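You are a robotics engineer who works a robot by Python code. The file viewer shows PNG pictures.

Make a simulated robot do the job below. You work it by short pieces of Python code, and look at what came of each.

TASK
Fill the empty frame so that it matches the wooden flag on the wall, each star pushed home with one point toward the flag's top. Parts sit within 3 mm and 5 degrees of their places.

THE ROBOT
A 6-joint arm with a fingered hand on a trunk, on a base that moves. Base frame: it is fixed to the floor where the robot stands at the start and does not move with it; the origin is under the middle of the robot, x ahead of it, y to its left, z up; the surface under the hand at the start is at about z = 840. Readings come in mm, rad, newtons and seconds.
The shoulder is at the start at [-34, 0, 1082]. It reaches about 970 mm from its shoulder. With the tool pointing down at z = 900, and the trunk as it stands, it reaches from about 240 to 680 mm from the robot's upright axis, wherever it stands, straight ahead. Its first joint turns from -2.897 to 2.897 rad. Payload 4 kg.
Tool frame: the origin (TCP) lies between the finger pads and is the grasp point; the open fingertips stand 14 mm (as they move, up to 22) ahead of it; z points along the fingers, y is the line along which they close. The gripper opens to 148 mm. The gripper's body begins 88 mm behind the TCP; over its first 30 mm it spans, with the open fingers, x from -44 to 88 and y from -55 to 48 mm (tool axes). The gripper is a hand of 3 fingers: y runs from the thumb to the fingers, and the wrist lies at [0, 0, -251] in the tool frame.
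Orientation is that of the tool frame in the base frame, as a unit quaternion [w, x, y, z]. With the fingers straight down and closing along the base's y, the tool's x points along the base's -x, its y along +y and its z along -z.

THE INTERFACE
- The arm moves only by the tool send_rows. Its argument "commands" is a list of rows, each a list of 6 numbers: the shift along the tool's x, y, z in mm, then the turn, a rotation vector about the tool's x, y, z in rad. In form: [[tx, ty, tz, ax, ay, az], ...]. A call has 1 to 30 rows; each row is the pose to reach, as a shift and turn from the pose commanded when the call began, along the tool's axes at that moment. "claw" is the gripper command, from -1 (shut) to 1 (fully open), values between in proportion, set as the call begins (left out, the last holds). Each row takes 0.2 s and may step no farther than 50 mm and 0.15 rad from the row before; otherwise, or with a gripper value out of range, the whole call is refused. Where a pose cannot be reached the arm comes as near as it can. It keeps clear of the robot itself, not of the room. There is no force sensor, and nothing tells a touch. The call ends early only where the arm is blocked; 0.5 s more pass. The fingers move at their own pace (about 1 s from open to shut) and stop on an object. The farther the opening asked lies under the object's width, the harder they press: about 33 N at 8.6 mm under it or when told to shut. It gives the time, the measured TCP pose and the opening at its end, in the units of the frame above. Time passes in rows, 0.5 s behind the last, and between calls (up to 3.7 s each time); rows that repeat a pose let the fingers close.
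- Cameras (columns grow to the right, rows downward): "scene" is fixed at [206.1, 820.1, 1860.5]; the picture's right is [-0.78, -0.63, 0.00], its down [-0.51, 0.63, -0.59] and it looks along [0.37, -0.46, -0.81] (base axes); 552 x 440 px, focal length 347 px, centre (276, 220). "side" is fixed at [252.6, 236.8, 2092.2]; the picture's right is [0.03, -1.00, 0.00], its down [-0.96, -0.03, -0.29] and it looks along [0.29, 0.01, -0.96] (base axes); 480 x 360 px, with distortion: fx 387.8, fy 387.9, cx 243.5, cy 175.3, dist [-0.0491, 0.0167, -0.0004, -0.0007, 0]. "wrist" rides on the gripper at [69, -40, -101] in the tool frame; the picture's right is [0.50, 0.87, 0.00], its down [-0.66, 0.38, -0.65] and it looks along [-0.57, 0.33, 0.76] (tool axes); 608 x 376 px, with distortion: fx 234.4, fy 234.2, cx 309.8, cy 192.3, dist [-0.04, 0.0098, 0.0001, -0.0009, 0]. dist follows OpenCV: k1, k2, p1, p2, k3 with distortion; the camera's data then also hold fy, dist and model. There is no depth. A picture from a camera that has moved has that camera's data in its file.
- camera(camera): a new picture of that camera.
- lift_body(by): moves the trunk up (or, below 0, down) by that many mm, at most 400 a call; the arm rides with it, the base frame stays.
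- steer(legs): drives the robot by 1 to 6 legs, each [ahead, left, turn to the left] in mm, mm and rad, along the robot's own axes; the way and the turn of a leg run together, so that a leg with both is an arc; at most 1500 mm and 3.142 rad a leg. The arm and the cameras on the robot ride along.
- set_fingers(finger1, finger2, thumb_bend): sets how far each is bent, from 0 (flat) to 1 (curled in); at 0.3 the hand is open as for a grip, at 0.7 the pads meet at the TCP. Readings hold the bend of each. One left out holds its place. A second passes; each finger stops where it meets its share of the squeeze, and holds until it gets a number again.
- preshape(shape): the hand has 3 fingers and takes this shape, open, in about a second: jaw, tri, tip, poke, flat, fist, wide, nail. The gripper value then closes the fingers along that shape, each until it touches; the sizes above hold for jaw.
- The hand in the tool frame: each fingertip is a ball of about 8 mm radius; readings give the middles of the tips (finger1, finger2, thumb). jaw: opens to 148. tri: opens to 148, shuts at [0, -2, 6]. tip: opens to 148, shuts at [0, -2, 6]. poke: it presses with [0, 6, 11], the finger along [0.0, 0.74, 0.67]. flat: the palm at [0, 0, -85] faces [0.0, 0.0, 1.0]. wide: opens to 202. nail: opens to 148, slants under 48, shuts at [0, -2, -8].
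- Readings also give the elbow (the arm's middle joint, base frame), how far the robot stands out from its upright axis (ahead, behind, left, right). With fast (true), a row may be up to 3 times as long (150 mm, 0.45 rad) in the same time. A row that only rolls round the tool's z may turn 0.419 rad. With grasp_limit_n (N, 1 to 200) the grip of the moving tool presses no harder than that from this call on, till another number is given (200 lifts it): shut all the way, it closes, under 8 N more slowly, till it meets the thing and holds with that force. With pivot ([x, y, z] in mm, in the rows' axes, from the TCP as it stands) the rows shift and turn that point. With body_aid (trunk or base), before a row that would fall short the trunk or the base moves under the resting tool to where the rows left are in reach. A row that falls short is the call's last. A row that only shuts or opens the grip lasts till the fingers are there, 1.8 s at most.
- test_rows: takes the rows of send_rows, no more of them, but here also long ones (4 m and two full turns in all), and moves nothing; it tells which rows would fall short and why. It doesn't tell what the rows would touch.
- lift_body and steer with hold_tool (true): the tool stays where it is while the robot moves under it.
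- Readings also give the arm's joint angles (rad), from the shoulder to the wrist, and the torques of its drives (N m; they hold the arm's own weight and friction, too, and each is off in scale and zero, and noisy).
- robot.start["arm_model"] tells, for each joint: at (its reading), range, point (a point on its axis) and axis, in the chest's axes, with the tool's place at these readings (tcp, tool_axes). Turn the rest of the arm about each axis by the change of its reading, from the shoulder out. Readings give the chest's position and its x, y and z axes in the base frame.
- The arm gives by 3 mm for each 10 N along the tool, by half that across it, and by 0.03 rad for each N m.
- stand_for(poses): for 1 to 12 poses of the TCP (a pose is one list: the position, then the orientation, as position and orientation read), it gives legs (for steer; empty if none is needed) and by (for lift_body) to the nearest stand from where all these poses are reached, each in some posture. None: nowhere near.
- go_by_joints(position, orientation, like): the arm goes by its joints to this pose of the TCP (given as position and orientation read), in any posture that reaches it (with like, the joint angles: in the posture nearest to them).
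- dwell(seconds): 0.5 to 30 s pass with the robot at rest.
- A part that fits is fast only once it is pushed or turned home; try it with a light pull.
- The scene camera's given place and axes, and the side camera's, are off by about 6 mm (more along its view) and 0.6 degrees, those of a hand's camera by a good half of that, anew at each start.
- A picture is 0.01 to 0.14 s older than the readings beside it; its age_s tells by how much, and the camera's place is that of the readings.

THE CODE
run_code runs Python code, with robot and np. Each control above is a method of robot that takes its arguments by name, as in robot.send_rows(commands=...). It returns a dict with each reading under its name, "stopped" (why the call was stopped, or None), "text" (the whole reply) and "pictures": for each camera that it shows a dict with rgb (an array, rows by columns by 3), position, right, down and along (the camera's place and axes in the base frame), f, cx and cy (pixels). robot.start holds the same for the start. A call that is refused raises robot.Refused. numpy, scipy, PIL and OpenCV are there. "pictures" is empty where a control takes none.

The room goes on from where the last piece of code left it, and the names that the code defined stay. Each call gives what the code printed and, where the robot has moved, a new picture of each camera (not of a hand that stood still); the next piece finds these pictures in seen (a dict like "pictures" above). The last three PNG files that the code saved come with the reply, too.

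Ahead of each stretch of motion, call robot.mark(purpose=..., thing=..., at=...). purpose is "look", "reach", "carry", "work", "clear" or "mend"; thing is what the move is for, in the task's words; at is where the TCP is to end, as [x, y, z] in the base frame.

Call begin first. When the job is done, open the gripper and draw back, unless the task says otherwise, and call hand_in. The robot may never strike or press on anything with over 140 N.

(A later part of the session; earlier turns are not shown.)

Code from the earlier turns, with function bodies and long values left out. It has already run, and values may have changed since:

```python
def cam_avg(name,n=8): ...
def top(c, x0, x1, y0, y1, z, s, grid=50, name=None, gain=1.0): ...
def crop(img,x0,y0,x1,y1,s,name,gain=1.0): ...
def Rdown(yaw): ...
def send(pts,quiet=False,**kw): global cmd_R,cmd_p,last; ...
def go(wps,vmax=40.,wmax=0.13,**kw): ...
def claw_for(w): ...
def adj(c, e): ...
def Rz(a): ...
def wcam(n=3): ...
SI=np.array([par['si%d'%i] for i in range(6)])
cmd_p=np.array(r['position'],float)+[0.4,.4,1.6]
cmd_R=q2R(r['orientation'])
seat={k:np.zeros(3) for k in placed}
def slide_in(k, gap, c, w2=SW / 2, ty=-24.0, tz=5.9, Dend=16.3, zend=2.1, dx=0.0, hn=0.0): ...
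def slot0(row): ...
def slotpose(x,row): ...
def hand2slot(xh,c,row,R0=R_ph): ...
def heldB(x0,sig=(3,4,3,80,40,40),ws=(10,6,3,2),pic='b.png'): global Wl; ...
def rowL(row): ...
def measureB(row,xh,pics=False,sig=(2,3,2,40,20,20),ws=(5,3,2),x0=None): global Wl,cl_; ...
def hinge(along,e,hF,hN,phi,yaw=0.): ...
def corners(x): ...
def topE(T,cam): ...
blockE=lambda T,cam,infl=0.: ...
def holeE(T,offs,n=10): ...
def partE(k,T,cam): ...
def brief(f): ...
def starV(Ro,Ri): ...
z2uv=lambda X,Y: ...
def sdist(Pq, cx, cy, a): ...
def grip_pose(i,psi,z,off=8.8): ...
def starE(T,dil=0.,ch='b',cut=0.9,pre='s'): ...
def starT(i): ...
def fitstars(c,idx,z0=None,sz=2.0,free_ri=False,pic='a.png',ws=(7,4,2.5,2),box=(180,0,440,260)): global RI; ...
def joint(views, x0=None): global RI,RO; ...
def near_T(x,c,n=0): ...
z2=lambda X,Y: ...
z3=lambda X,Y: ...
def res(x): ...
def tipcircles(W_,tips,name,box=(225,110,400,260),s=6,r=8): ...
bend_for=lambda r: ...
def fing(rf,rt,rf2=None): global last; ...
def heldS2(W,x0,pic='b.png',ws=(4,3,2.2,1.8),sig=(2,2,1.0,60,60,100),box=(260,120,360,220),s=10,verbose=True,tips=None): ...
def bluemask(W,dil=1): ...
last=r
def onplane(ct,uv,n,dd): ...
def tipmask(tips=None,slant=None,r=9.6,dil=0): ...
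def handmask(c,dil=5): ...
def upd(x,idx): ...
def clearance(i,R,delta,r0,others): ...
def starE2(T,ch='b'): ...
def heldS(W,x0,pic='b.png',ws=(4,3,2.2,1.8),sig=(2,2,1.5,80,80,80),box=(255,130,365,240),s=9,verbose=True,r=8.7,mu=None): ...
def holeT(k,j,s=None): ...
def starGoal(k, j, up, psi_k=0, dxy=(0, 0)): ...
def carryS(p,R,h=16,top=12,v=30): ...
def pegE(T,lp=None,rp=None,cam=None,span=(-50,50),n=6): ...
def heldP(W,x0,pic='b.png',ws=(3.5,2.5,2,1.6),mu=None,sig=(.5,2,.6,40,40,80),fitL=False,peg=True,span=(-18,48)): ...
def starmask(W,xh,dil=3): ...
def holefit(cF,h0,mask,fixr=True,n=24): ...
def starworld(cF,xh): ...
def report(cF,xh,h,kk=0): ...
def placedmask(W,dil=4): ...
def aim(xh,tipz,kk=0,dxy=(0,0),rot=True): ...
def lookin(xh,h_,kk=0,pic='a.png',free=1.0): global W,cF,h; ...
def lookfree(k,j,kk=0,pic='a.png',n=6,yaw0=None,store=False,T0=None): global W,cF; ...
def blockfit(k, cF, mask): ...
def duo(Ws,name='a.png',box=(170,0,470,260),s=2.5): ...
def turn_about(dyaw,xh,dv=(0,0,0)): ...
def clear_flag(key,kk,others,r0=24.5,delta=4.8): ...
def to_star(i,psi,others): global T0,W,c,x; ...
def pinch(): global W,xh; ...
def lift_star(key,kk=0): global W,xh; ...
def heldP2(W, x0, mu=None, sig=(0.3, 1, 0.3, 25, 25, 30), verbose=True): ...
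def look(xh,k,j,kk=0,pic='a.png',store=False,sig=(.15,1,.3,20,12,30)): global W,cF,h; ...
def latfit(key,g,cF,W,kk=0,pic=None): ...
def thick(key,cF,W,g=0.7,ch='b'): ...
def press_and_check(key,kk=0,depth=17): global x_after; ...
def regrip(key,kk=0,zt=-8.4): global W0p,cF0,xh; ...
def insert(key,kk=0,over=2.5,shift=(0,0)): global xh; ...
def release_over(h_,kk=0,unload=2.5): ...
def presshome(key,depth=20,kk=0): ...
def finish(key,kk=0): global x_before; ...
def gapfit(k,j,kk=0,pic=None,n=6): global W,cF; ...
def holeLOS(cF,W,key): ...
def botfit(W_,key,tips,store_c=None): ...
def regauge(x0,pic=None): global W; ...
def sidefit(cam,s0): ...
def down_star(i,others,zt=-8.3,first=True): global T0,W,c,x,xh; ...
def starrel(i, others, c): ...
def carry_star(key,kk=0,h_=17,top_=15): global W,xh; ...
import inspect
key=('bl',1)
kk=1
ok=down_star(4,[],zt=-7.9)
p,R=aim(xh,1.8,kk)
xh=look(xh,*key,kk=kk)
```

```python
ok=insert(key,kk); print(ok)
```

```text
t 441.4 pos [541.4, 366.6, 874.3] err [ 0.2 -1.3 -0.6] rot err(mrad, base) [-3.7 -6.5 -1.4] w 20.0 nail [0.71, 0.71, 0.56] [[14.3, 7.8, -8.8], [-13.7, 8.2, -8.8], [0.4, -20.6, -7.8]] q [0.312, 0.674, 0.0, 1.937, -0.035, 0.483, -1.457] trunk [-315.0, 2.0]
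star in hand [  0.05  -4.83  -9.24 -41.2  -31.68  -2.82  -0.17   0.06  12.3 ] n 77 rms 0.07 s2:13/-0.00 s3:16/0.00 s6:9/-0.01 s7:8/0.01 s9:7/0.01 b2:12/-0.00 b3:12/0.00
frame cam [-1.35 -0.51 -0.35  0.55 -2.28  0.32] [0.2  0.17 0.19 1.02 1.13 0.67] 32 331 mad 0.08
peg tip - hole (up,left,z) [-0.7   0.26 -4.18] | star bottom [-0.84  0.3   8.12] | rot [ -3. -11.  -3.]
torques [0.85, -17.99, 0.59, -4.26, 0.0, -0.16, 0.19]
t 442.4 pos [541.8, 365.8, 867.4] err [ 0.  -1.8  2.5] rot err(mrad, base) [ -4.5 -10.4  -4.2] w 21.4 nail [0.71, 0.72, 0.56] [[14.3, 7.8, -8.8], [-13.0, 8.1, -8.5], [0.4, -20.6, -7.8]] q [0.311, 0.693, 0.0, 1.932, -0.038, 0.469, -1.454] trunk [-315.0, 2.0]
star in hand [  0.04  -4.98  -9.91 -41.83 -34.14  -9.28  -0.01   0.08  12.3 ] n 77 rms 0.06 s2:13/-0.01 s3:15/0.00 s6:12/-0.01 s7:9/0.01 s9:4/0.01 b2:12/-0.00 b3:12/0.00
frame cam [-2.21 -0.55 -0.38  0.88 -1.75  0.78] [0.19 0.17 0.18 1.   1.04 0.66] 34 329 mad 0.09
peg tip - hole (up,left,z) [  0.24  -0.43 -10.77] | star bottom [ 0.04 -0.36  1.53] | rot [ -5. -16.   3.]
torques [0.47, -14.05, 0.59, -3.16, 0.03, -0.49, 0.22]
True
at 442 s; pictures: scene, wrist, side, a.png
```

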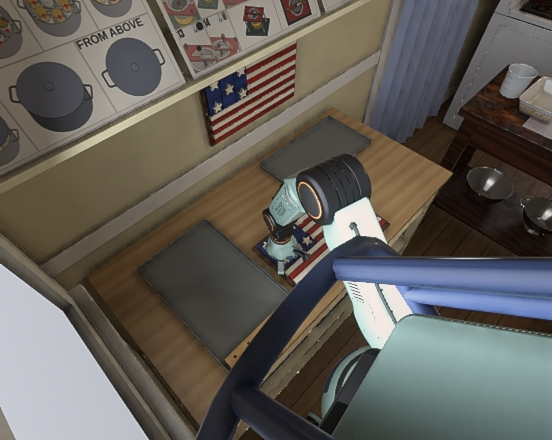

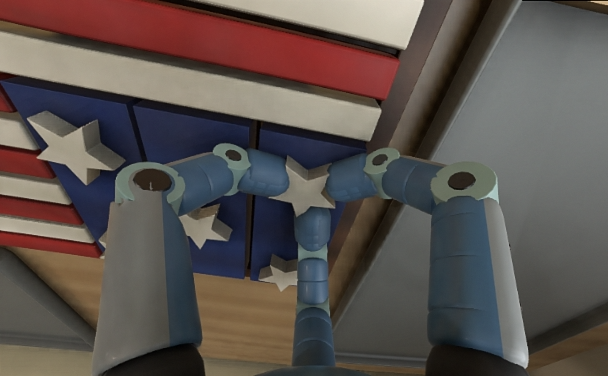

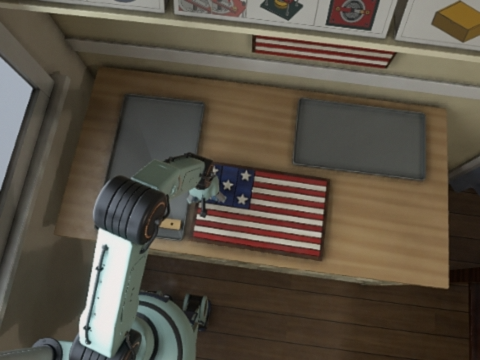

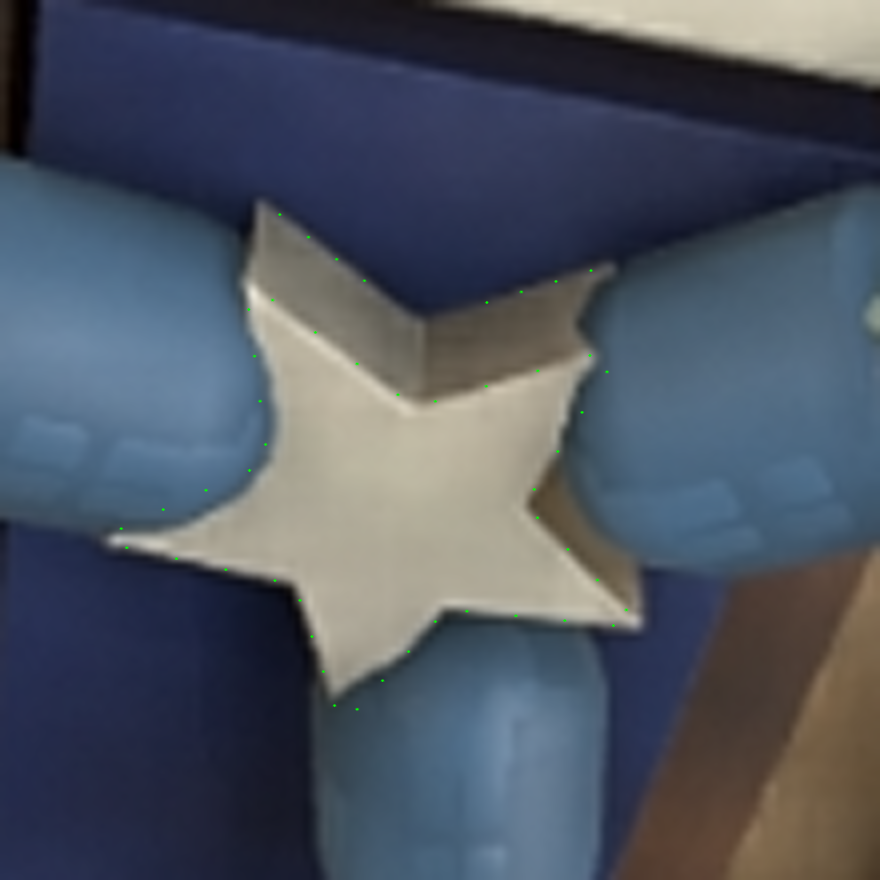

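```python
finish(key,kk)
```

```text
t 443.7 pos [539.5, 363.0, 878.3] err [-0.9 -1.4 -2.7] rot err(mrad, base) [-1.1 -1.3 -5. ] w 30.8 nail [0.67, 0.67, 0.54] [[20.0, 11.7, -7.8], [-20.6, 12.3, -7.6], [-0.1, -24.1, -7.6]] q [0.34, 0.66, 0.0, 1.951, 0.052, 0.469, -1.564] trunk [-315.0, 2.0]
frame cam [-1.49  0.24 -0.89 -0.16 -1.75 -1.02] [0.21 0.18 0.18 1.05 1.14 0.67] 31 338 mad 0.10
star ('bl', 1) block [-0.31 -0.94 -1.42] | cross -0.16 gap 1.29 tilt -5 -13 yaw -1.0 deg dil 0.07 n 127 rms 0.17 10
t 445.8 pos [540.6, 362.7, 873.4] err [-0.5 -1.6 12.1] rot err(mrad, base) [-5.9 -9.  -5. ] w 9.9 nail [0.74, 0.76, 0.89] [[8.7, 6.2, -12.7], [-5.0, 4.4, -12.2], [-0.1, -9.4, -12.0]] q [0.342, 0.672, 0.0, 1.95, 0.056, 0.443, -1.567] trunk [-315.0, 2.0]
[-1.79, -1.58, 0.74, 2.84, 0.52, 0.1, 0.14]
t 447.0 pos [541.4, 363.1, 881.4] err [ 0.3 -1.2 -1.4] rot err(mrad, base) [-2.6 -3.6 -4.6] w 0.0 nail [0.74, 0.74, 0.64] [[7.1, 4.2, -6.6], [-6.0, 3.9, -7.0], [0.7, -8.2, -6.7]] q [0.342, 0.649, 0.0, 1.958, 0.058, 0.464, -1.573] trunk [-315.0, 2.0]
t 447.9 pos [541.3, 362.7, 884.5] err [ 0.2 -1.6 -0.8] rot err(mrad, base) [-2.6 -3.6 -4.6] w 29.2 nail [0.66, 0.66, 0.54] [[20.8, 11.9, -8.5], [-20.4, 11.8, -8.0], [0.2, -24.4, -7.7]] q [0.342, 0.646, 0.0, 1.958, 0.058, 0.469, -1.571] trunk [-315.0, 2.0]
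frame cam [-1.98  1.01 -1.62  0.26 -0.58  0.04] [0.22 0.18 0.18 1.05 1.16 0.66] 32 340 mad 0.09
star ('bl', 1) block [-0.2  -0.95 -0.25] | cross -0.03 gap 0.69 tilt -10 -11 yaw -0.7 deg dil 0.10 n 123 rms 0.13 10
at 448 s; pictures: scene, wrist, side, b.png, a.png
```

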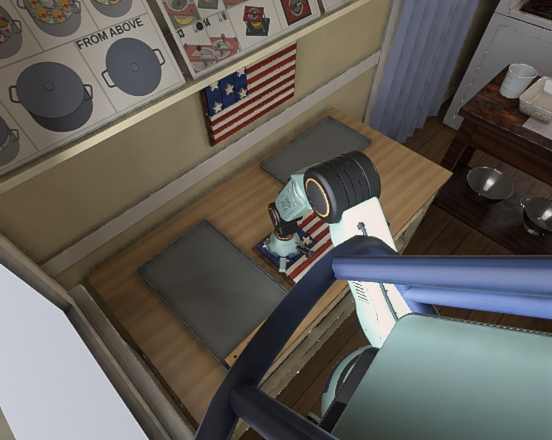

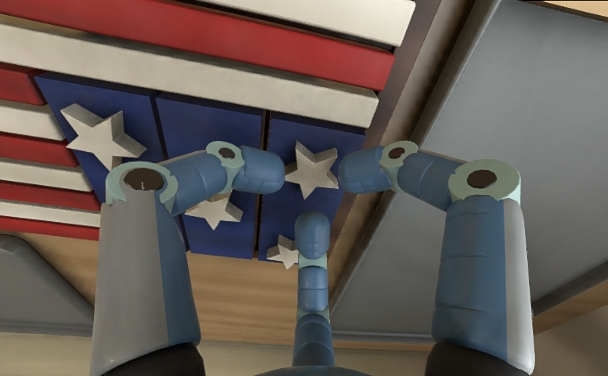

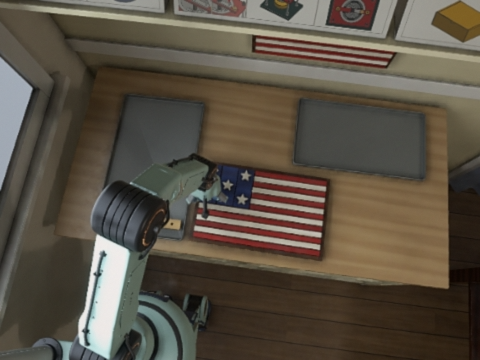

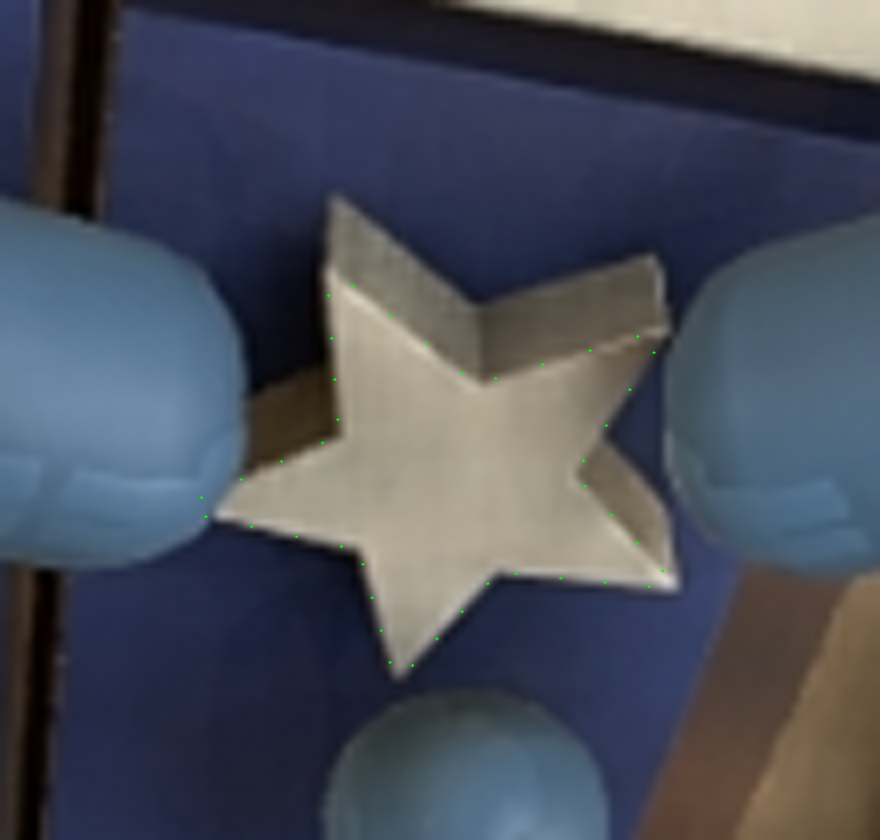

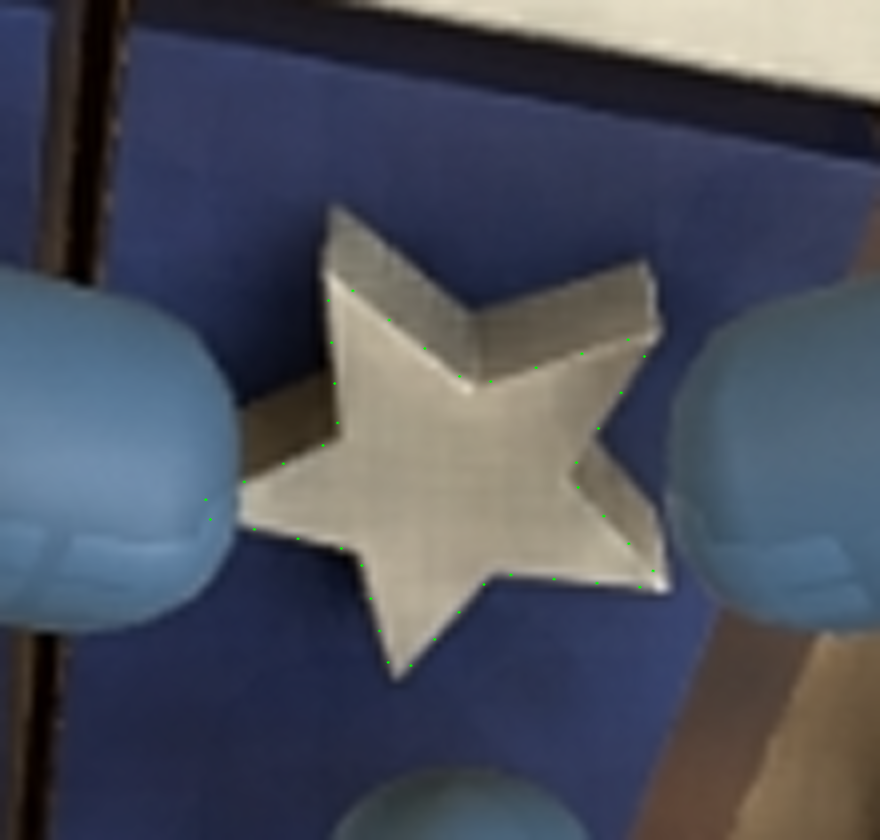

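```python
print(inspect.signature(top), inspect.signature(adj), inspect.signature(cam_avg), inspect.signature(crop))
from PIL import Image
S0=robot.start['pictures']['side']; Sn=cam_avg('side')
print(S0['position'],Sn['position'])
a=np.asarray(S0['rgb']).astype(np.uint8); b=np.asarray(Sn['rgb']).astype(np.uint8)
im=np.vstack([a[60:300,40:470],b[60:300,40:470]])
Image.fromarray(im).resize((430*3,480*3),Image.LANCZOS).save('a.png')
C0=robot.start['pictures']['scene']; Cn=cam_avg('scene')
a=np.asarray(C0['rgb']).astype(np.uint8); b=np.asarray(Cn['rgb']).astype(np.uint8)
im=np.vstack([a[90:400,110:460],b[90:400,110:460]])
Image.fromarray(im).resize((350*2,620*2),Image.LANCZOS).save('b.png')
```

```text
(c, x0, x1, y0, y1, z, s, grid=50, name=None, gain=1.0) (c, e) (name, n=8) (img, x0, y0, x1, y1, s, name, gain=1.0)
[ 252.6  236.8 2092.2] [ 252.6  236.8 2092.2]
at 448 s; pictures: a.png, b.png
```

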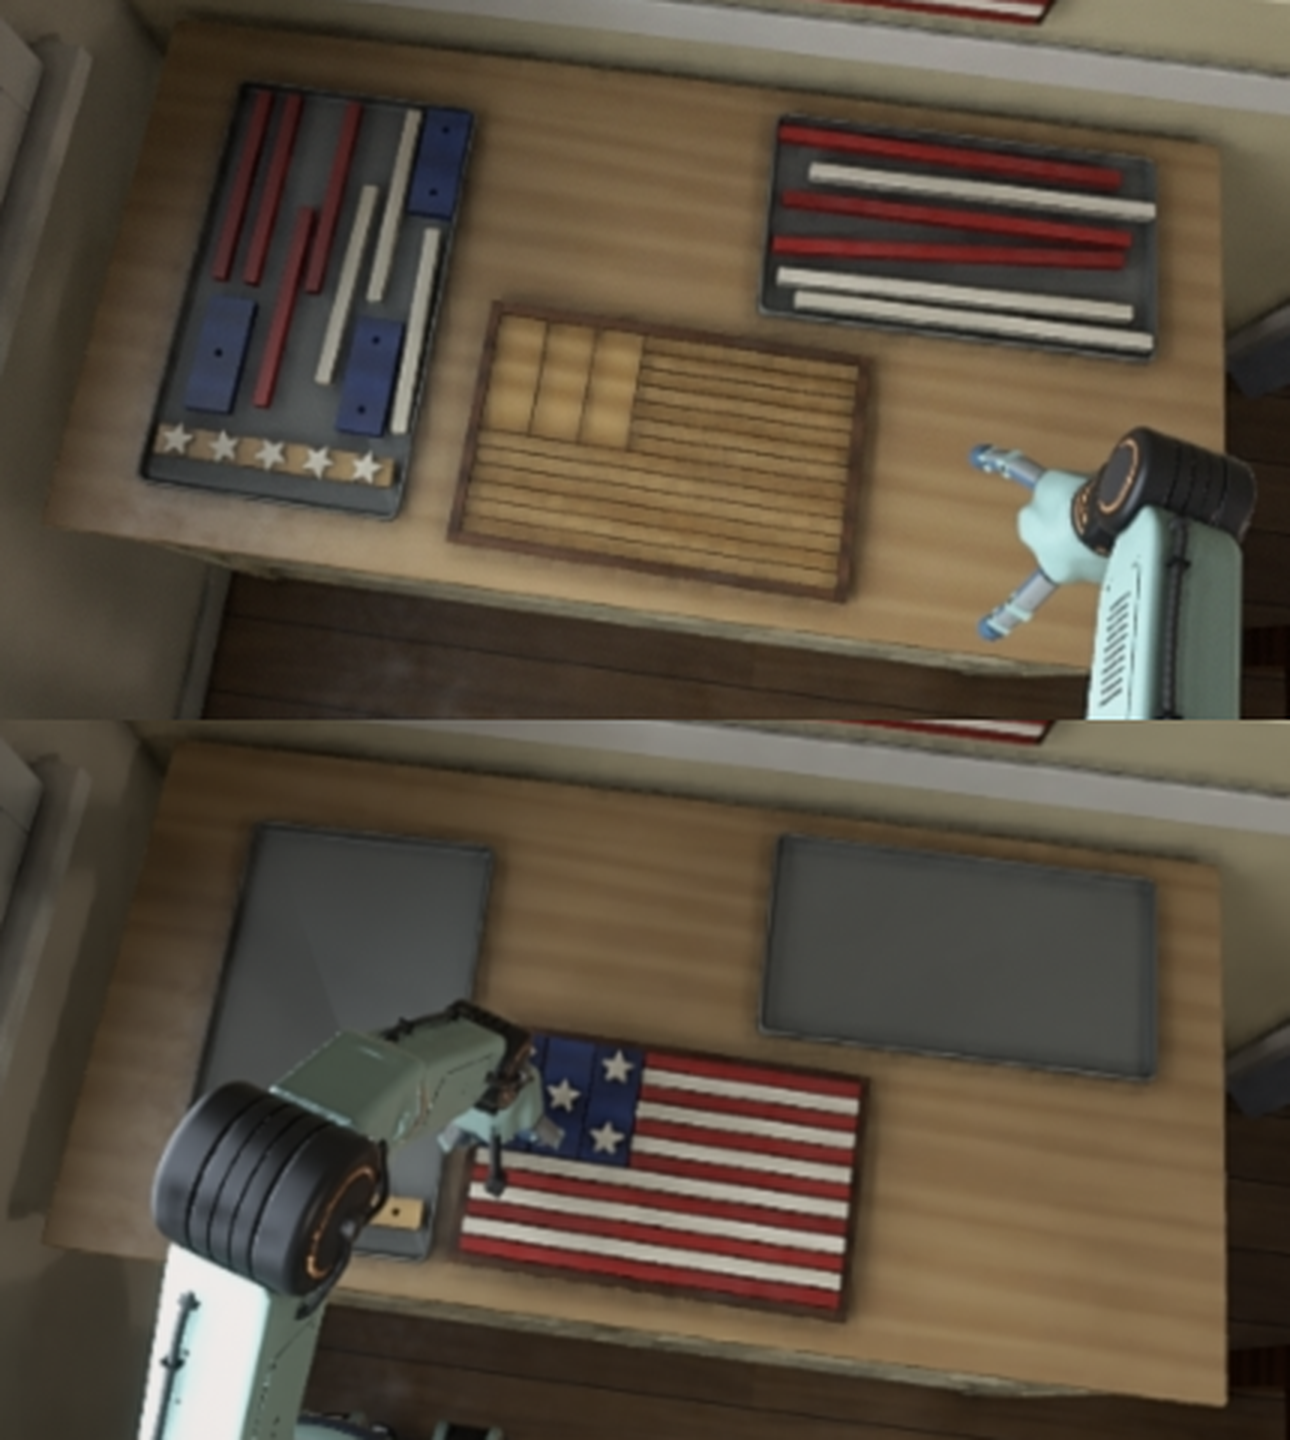

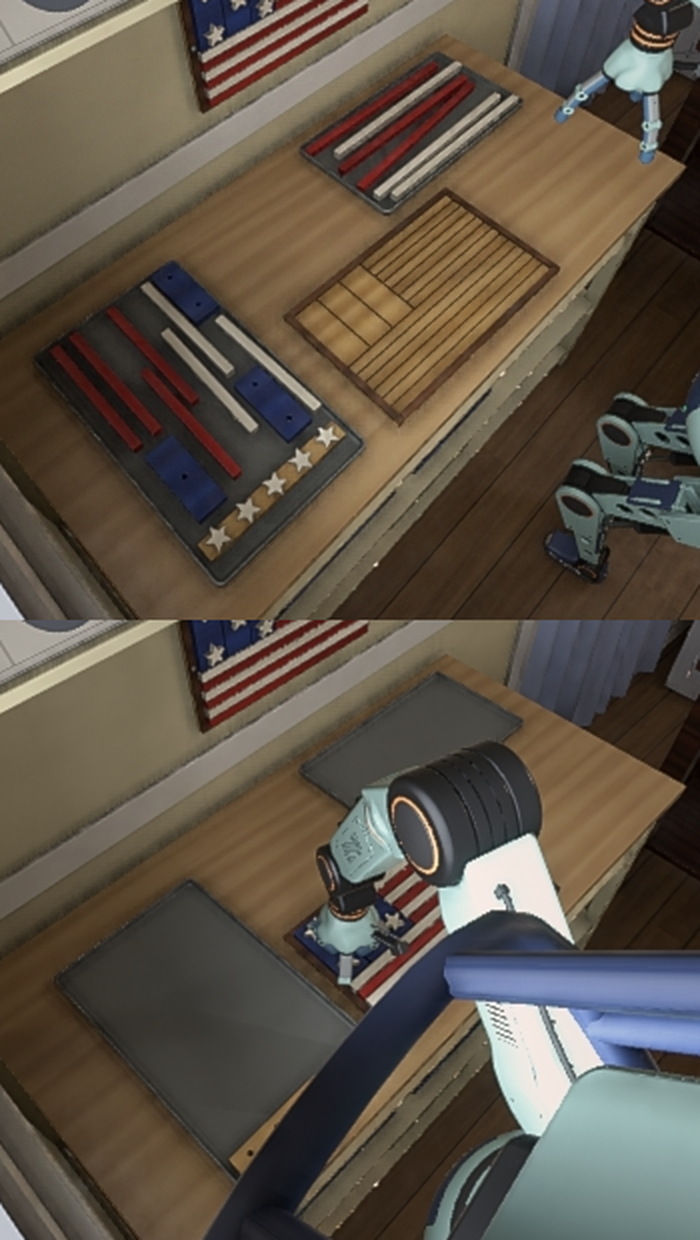

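```python
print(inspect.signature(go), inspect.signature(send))
brief(go)
yv=cmd_R[:,1]; ay=np.arctan2(yv[1],yv[0]); print('yaw of tool y',np.degrees(ay), cmd_R[:,2], cmd_p)
print(Rdown(0))
```

```text
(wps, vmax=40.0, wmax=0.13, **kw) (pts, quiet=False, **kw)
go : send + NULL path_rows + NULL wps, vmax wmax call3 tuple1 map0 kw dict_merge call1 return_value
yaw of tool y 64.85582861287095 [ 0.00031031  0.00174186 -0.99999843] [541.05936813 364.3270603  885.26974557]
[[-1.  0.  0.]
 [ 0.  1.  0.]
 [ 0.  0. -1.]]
at 448 s; pictures: none, as the robot has not moved
```

```python
Rt_=cmd_R.copy()
robot.mark(purpose='mend',thing='left tray',at=[648.,560.,875.])
r=go([(cmd_p+[2,3,18],Rt_),(np.array([575.,425.,915.]),Rt_),(np.array([635.,538.,905.]),Rt_)])
r=send([(np.array([645.,554.,900.]),Rt_),(np.array([648.,560.,888.]),Rt_),(np.array([648.,560.,876.]),Rt_)],claw=claw_for(90),grasp_limit_n=40)
print(last['fingertips'])
```

```text
t 449.8 pos [635.6, 536.9, 901.0] err [ 0.6 -1.1 -4. ] rot err(mrad, base) [-4.6 -3.2 -4.6] w 31.3 nail [0.66, 0.66, 0.54] [[20.8, 11.9, -8.5], [-20.4, 11.8, -8.0], [0.2, -24.4, -7.7]] q [-0.044, 0.702, 0.0, 1.737, -0.007, 0.632, -1.129] trunk [-315.0, 2.0]
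t 450.8 pos [648.1, 558.1, 873.1] err [ 0.1 -1.9 -2.9] rot err(mrad, base) [-2.2 -1.6 -4.6] w 89.8 nail [0.46, 0.46, 0.46] [[45.5, 25.7, 6.1], [-45.5, 26.3, 6.0], [0.3, -52.6, 5.8]] q [-0.082, 0.778, 0.0, 1.681, -0.009, 0.609, -1.089] trunk [-315.0, 2.0]
[[45.5, 25.7, 6.1], [-45.5, 26.3, 6.0], [0.3, -52.6, 5.8]]
at 451 s; pictures: scene, wrist, side
```

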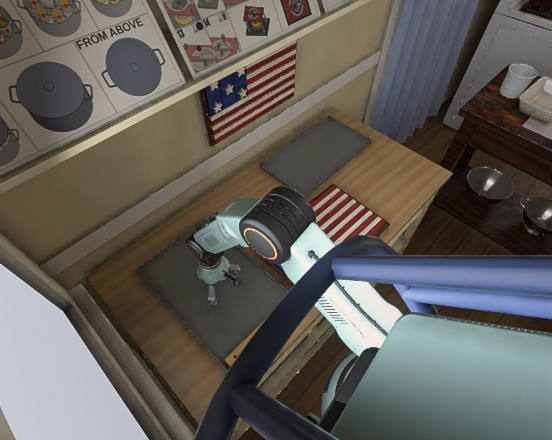

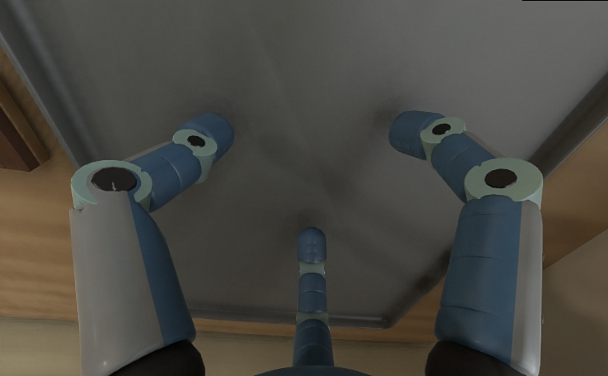

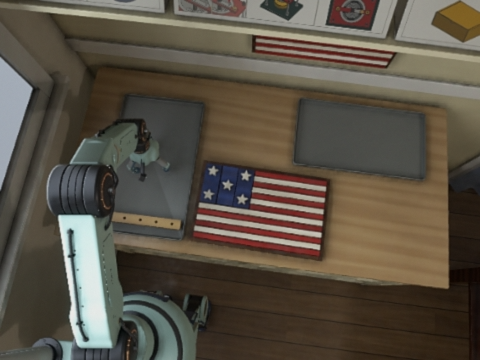

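```python
robot.mark(purpose='mend',thing='left tray',at=[673.,588.,857.])
r=send([(np.array([648.,560.,866.]),Rt_),(np.array([648.,560.,859.]),Rt_),(np.array([648.,560.,854.]),Rt_)])
print(last['joint torques'])
dz=last['position'][2]-854.0
print('give',dz)
if 0.5<dz<7:
    p0=cmd_p.copy()
    pts=[(p0+np.array([25.,28.,0])*f, Rz(-0.028*f)@Rt_) for f in (0.12,0.34,0.6,0.84,1.0)]
    r=send(pts); print(last['joint torques'])
```

```text
t 451.7 pos [647.8, 559.0, 857.0] err [-0.2 -1.   3. ] rot err(mrad, base) [ 7.6 -3.8 -2.6] w 89.2 nail [0.46, 0.46, 0.46] [[46.4, 25.8, 6.1], [-45.5, 26.3, 6.0], [0.3, -52.6, 5.8]] q [-0.08, 0.815, 0.0, 1.667, 0.005, 0.585, -1.105] trunk [-315.0, 2.0]
[0.9, -13.02, 0.58, -1.44, -0.08, -0.32, 0.17]
give 3.0
t 453.2 pos [671.5, 585.8, 859.7] err [-1.5 -2.2  5.7] rot err(mrad, base) [ 9.  -6.3  0.7] w 89.6 nail [0.46, 0.46, 0.46] [[46.4, 25.8, 6.1], [-45.1, 25.4, 6.4], [0.3, -52.6, 5.8]] q [-0.126, 0.859, 0.0, 1.559, -0.002, 0.648, -1.028] trunk [-315.0, 2.0]
[-1.29, -13.88, 0.68, -2.82, 0.47, -0.92, 0.21]
at 453 s; pictures: scene, wrist, side
```

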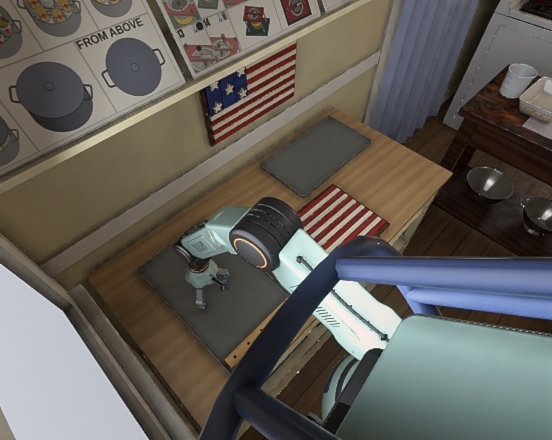

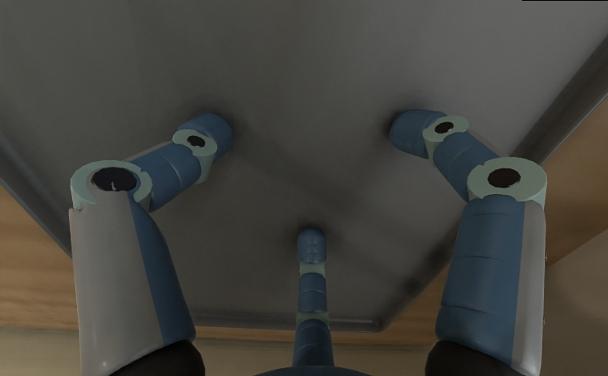

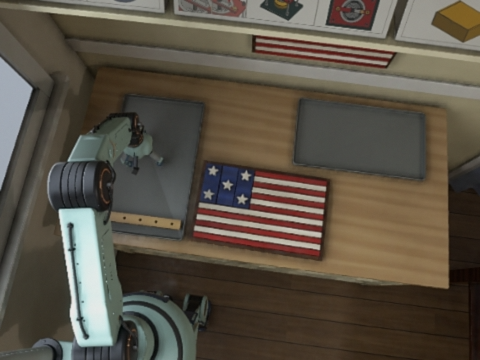

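```python
S2=cam_avg('side')
ims=[]
for k,c in enumerate((S0,Sn,S2)):
    t=top(adj(c,SI),360,930,360,800,857,1.3,grid=50,name=f't{k}.png',gain=1.6)
    ims.append(np.asarray(Image.open(f't{k}.png').convert('RGB')))
Image.fromarray(np.hstack(ims)).save('a.png')
import os
for k in range(3): os.remove(f't{k}.png')
```

```text
at 453 s; pictures: a.png
```

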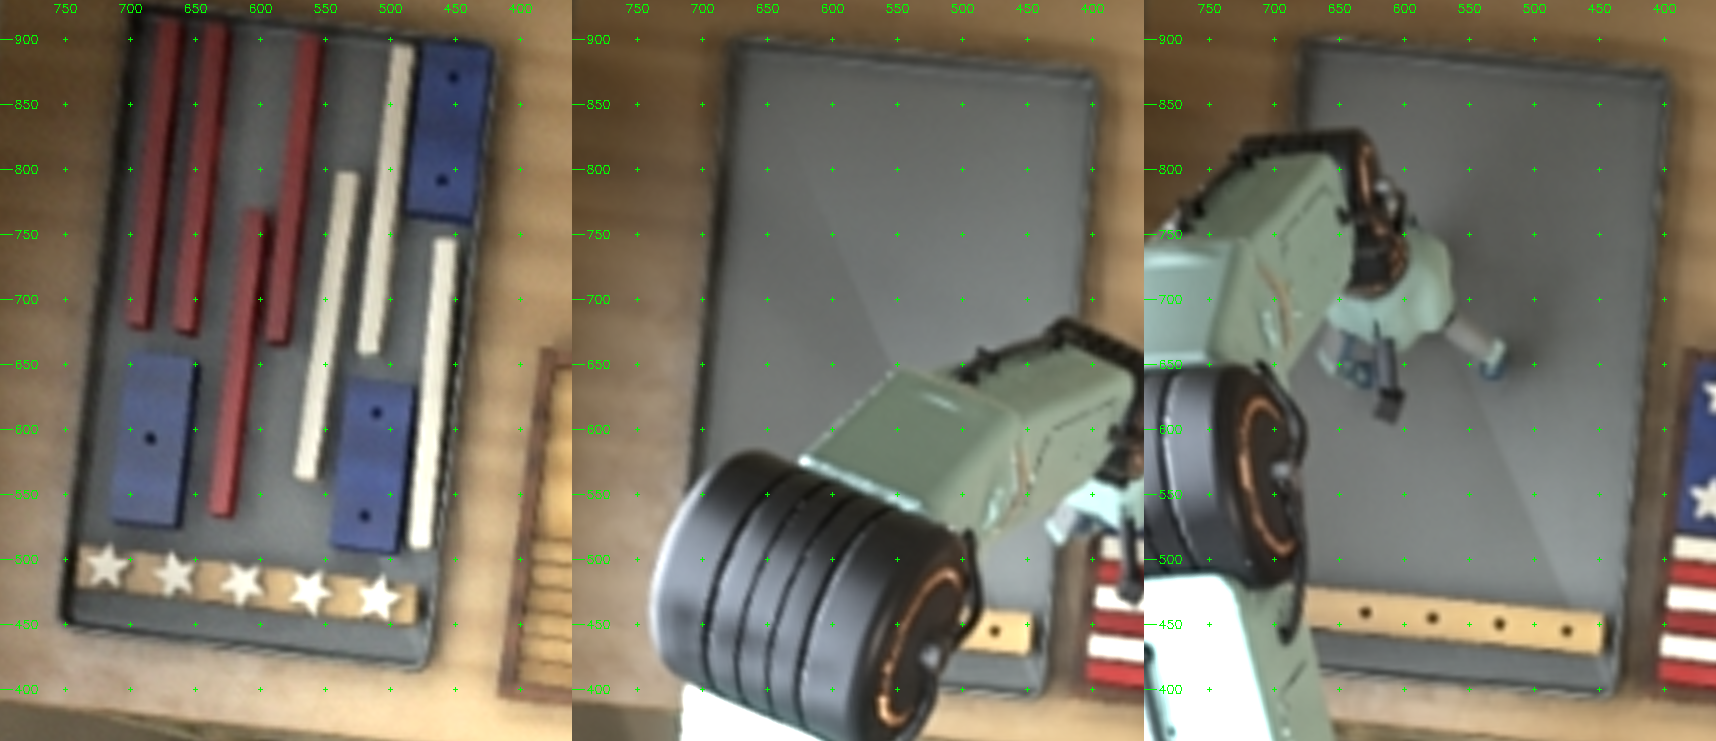

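```python
yv=cmd_R[:,1]; ay=np.arctan2(yv[1],yv[0])
Rr=Rz(np.radians(85.1)-ay)@cmd_R
n_=np.array([0.085,0.996,0])
pc=np.array([727.8,650.,862.])
robot.mark(purpose='mend',thing='left tray',at=[float(v) for v in pc-8*n_])
R_a=cmd_R.copy(); p_a=cmd_p.copy()
def Ri(f): return Rz((np.radians(85.1)-ay)*f)@R_a
pts=[(np.array([673.,588.,864.]),R_a),(np.array([684.,598.,868.]),Ri(.25)),(np.array([702.,614.,868.]),Ri(.55)),(np.array([719.,630.,866.]),Ri(.85)),(pc-10*n_,Rr)]
r=send(pts); print(last['joint torques'])
W=wcam() if 'wcam' in globals() else None
print(type(W))
```

```text
t 454.6 pos [727.1, 640.0, 861.7] err [ 0.2 -0.  -0.3] rot err(mrad, base) [-1.8 -2.3  1.5] w 90.1 nail [0.46, 0.45, 0.46] [[44.7, 26.8, 6.5], [-45.8, 26.6, 5.9], [0.3, -52.6, 5.8]] q [-0.209, 0.984, 0.0, 1.265, -0.021, 0.82, -1.314] trunk [-315.0, 2.0]
[0.61, -23.27, 0.67, -6.04, 0.11, -0.15, 0.13]
<class 'dict'>
at 455 s; pictures: scene, wrist, side
```

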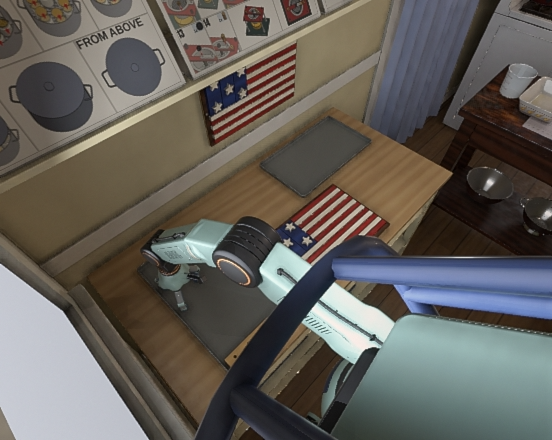

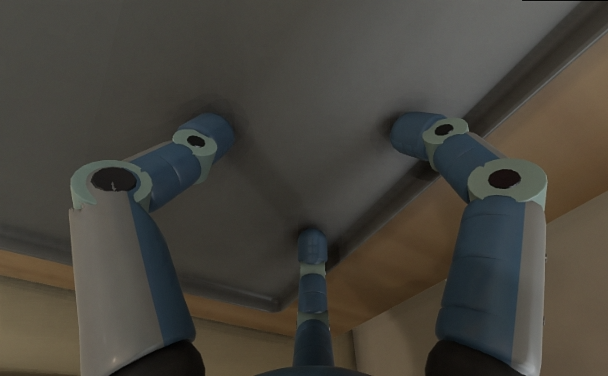

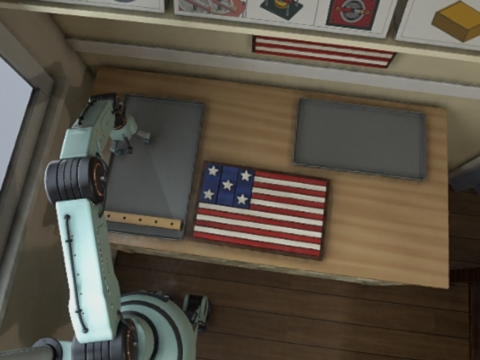

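```python
t=top(W,620,860,590,740,857,4,grid=20,name='a.png',gain=2.0)
from scipy.spatial.transform import Rotation as Rot
q=last['orientation']; Rm=Rot.from_quat([q[1],q[2],q[3],q[0]]).as_matrix()
print([ (np.array(last['position'])+Rm@np.array(f)).round(1) for f in last['fingertips']])
t=top(W,620,860,590,740,843.5,4,grid=20,name='b.png',gain=2.0)
```

```text
[array([684.8, 670.5, 855.1]), array([775. , 662.7, 855.9]), array([722.4, 587.6, 855.9])]
at 455 s; pictures: a.png, b.png
```

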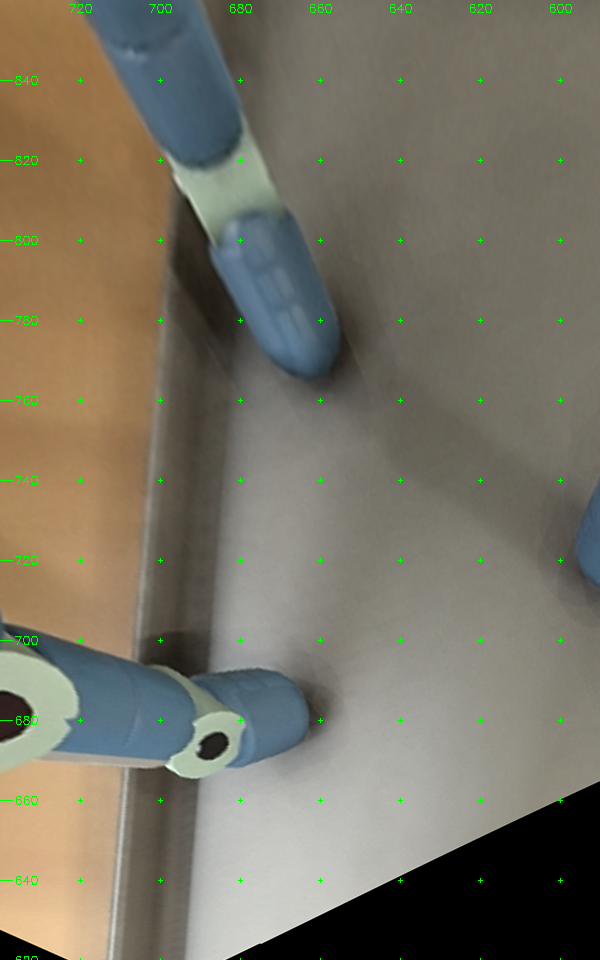

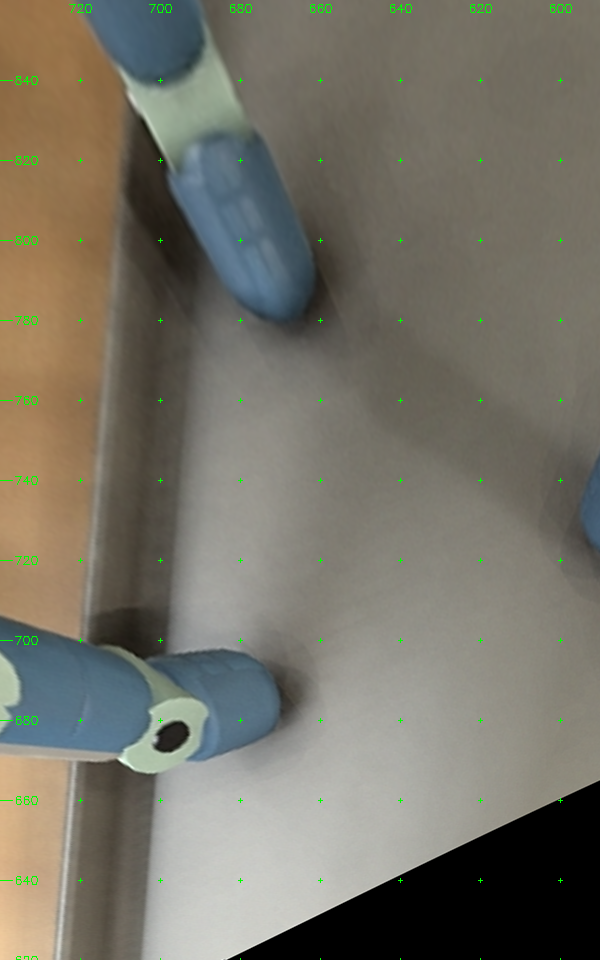

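```python
p0=cmd_p.copy(); R0c=cmd_R.copy()
p1=p0+16*n_+[0,0,-2.3]
robot.mark(purpose='mend',thing='left tray',at=[float(v) for v in p1+[24,27,0]])
pts=[(p0+6*n_+[0,0,-2.3],R0c),(p0+12*n_+[0,0,-2.3],R0c),(p1,R0c)]+[(p1+np.array([24.,27.,0])*f,Rz(-0.028*f)@R0c) for f in (0.15,0.35,0.58,0.8,1.0)]
r=send(pts); print(last['joint torques'])
S3=cam_avg('side')
ims=[]
for k,c in enumerate((S0,S2,S3)):
    t=top(adj(c,SI),360,950,360,800,857,1.3,grid=50,name=f't{k}.png',gain=1.6)
    ims.append(np.asarray(Image.open(f't{k}.png').convert('RGB')))
for k in range(3): os.remove(f't{k}.png')
Image.fromarray(np.hstack(ims)).save('a.png')
```

```text
t 456.6 pos [751.9, 681.6, 859.3] err [-0.4 -1.4 -0.4] rot err(mrad, base) [0.4 1.6 3.4] w 89.9 nail [0.46, 0.46, 0.46] [[46.3, 26.0, 6.3], [-45.8, 26.6, 5.9], [0.3, -52.6, 5.8]] q [-0.265, 1.079, 0.0, 1.063, -0.019, 0.932, -1.236] trunk [-315.0, 2.0]
[-0.19, -22.6, 0.54, -6.28, 0.31, -0.3, 0.33]
at 457 s; pictures: scene, wrist, side, a.png
```

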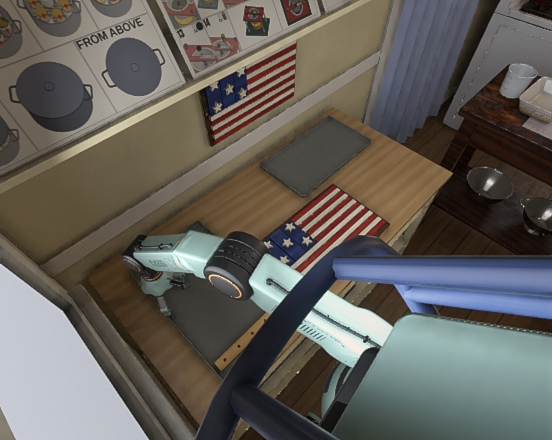

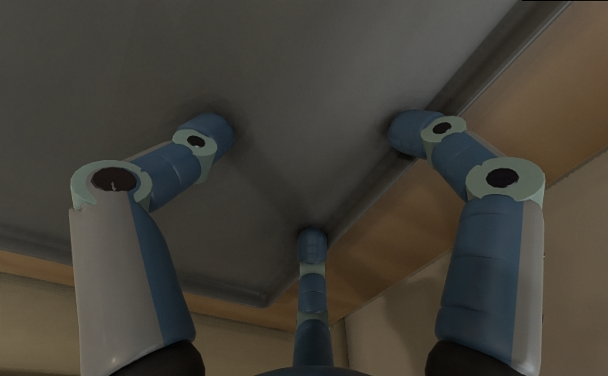

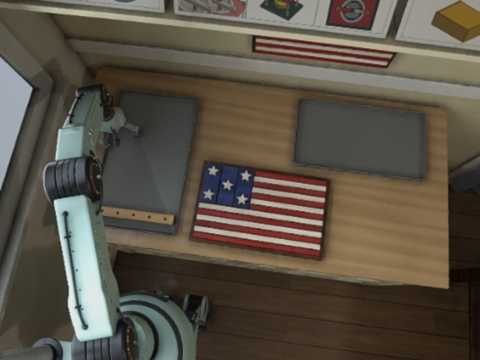

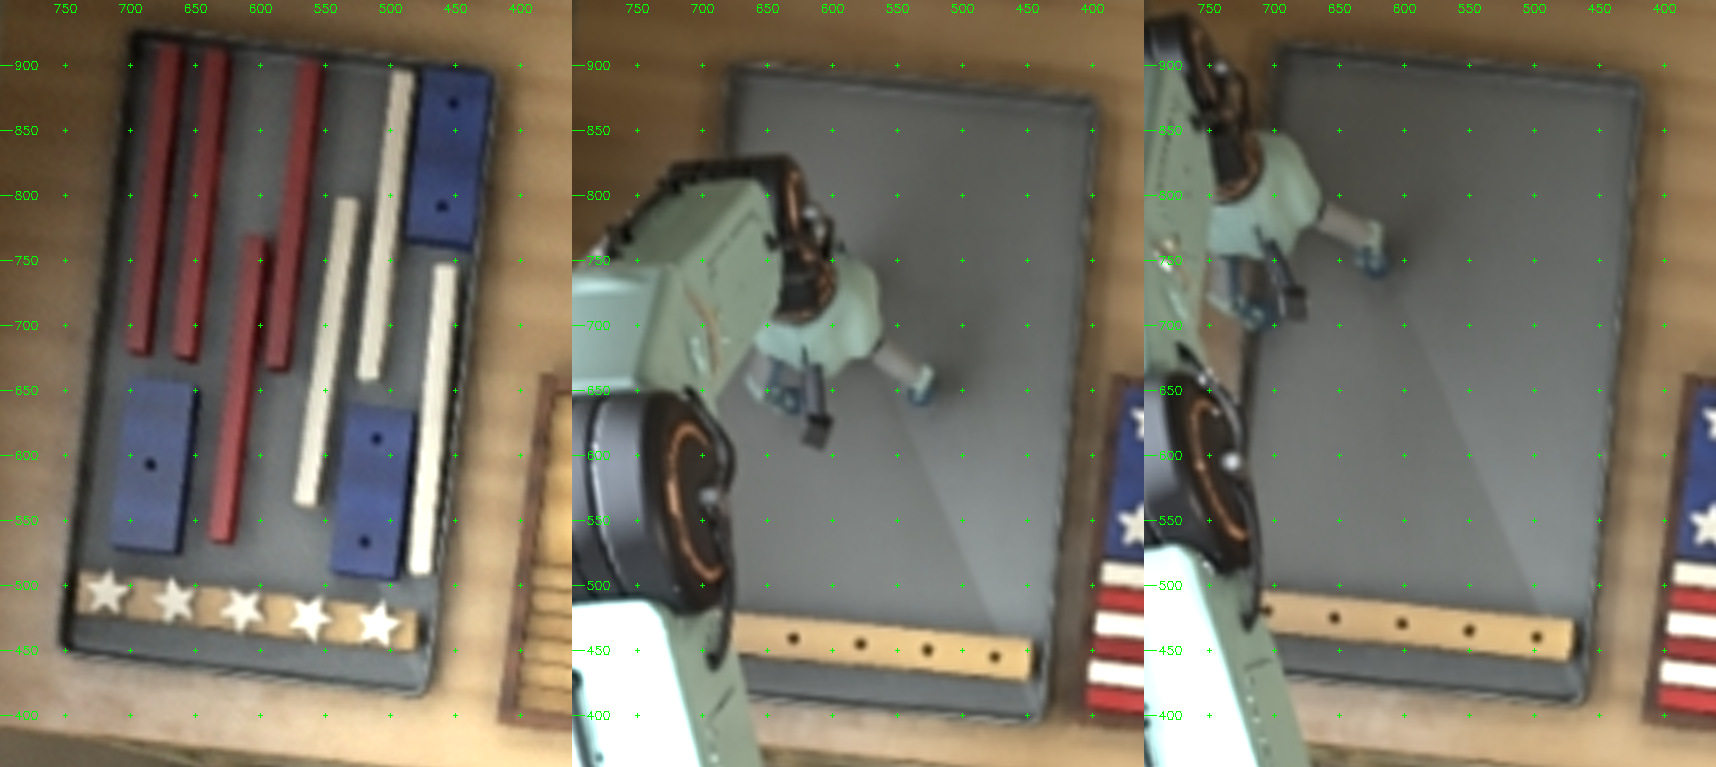

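```python
p0=cmd_p.copy(); R0c=cmd_R.copy()
robot.mark(purpose='clear',thing='left tray',at=[560.,640.,1000.])
r=send([(p0-4*n_+[0,0,4],R0c),(p0-8*n_+[-4,0,22],R0c),(p0-12*n_+[-22,0,52],R0c)])
r=go([(np.array([650.,655.,965.]),R0c),(np.array([560.,640.,1000.]),R0c)],claw=1,grasp_limit_n=200)
```

```text
t 457.7 pos [728.6, 670.1, 909.8] err [-0.7 -0.9 -1.9] rot err(mrad, base) [-1.9 -2.3 -2.6] w 89.9 nail [0.46, 0.46, 0.46] [[44.7, 25.7, 5.5], [-45.8, 26.6, 5.9], [0.3, -52.6, 5.8]] q [-0.257, 0.916, 0.0, 1.241, -0.021, 0.911, -1.236] trunk [-315.0, 2.0]
t 459.3 pos [560.2, 640.4, 998.0] err [ 0.2  0.4 -2. ] rot err(mrad, base) [-1.9 -2.3 -2.6] w 147.0 nail [0.3, 0.3, 0.31] [[70.9, 40.9, 5.4], [-71.6, 41.6, 6.4], [0.2, -82.3, 4.9]] q [-0.272, 0.398, 0.0, 1.957, -0.028, 0.714, -1.213] trunk [-315.0, 2.0]
at 459 s; pictures: scene, wrist, side
```

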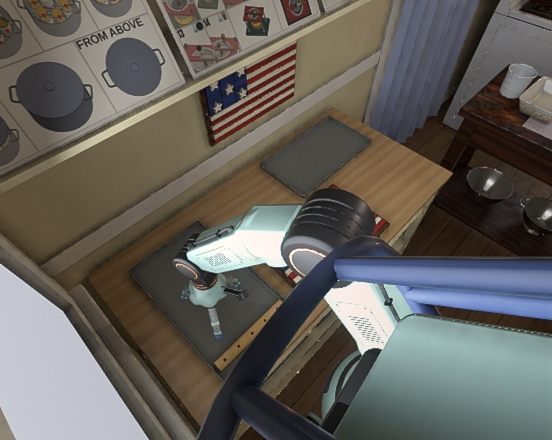

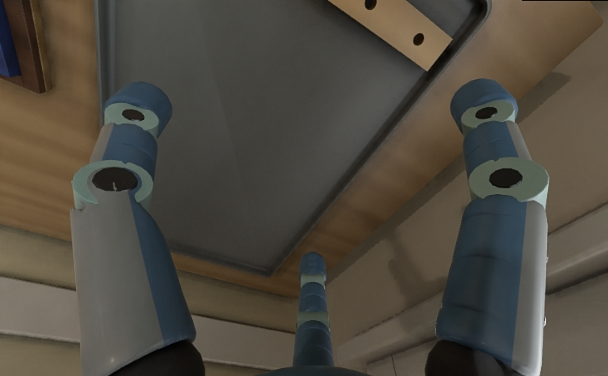

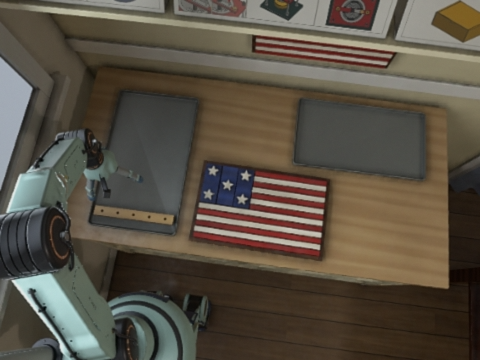

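```python
S4=cam_avg('side',16); C4=cam_avg('scene',16)
top(adj(S4,SI),330,690,-60,430,867,2.6,grid=500,name='a.png',gain=1.5)
crop(C4['rgb'],190,30,310,155,8,'b.png',gain=1.5)
crop(S4['rgb'],185,150,340,268,8,'c.png',gain=1.4)
```

```text
at 459 s; pictures: a.png, b.png, c.png
```

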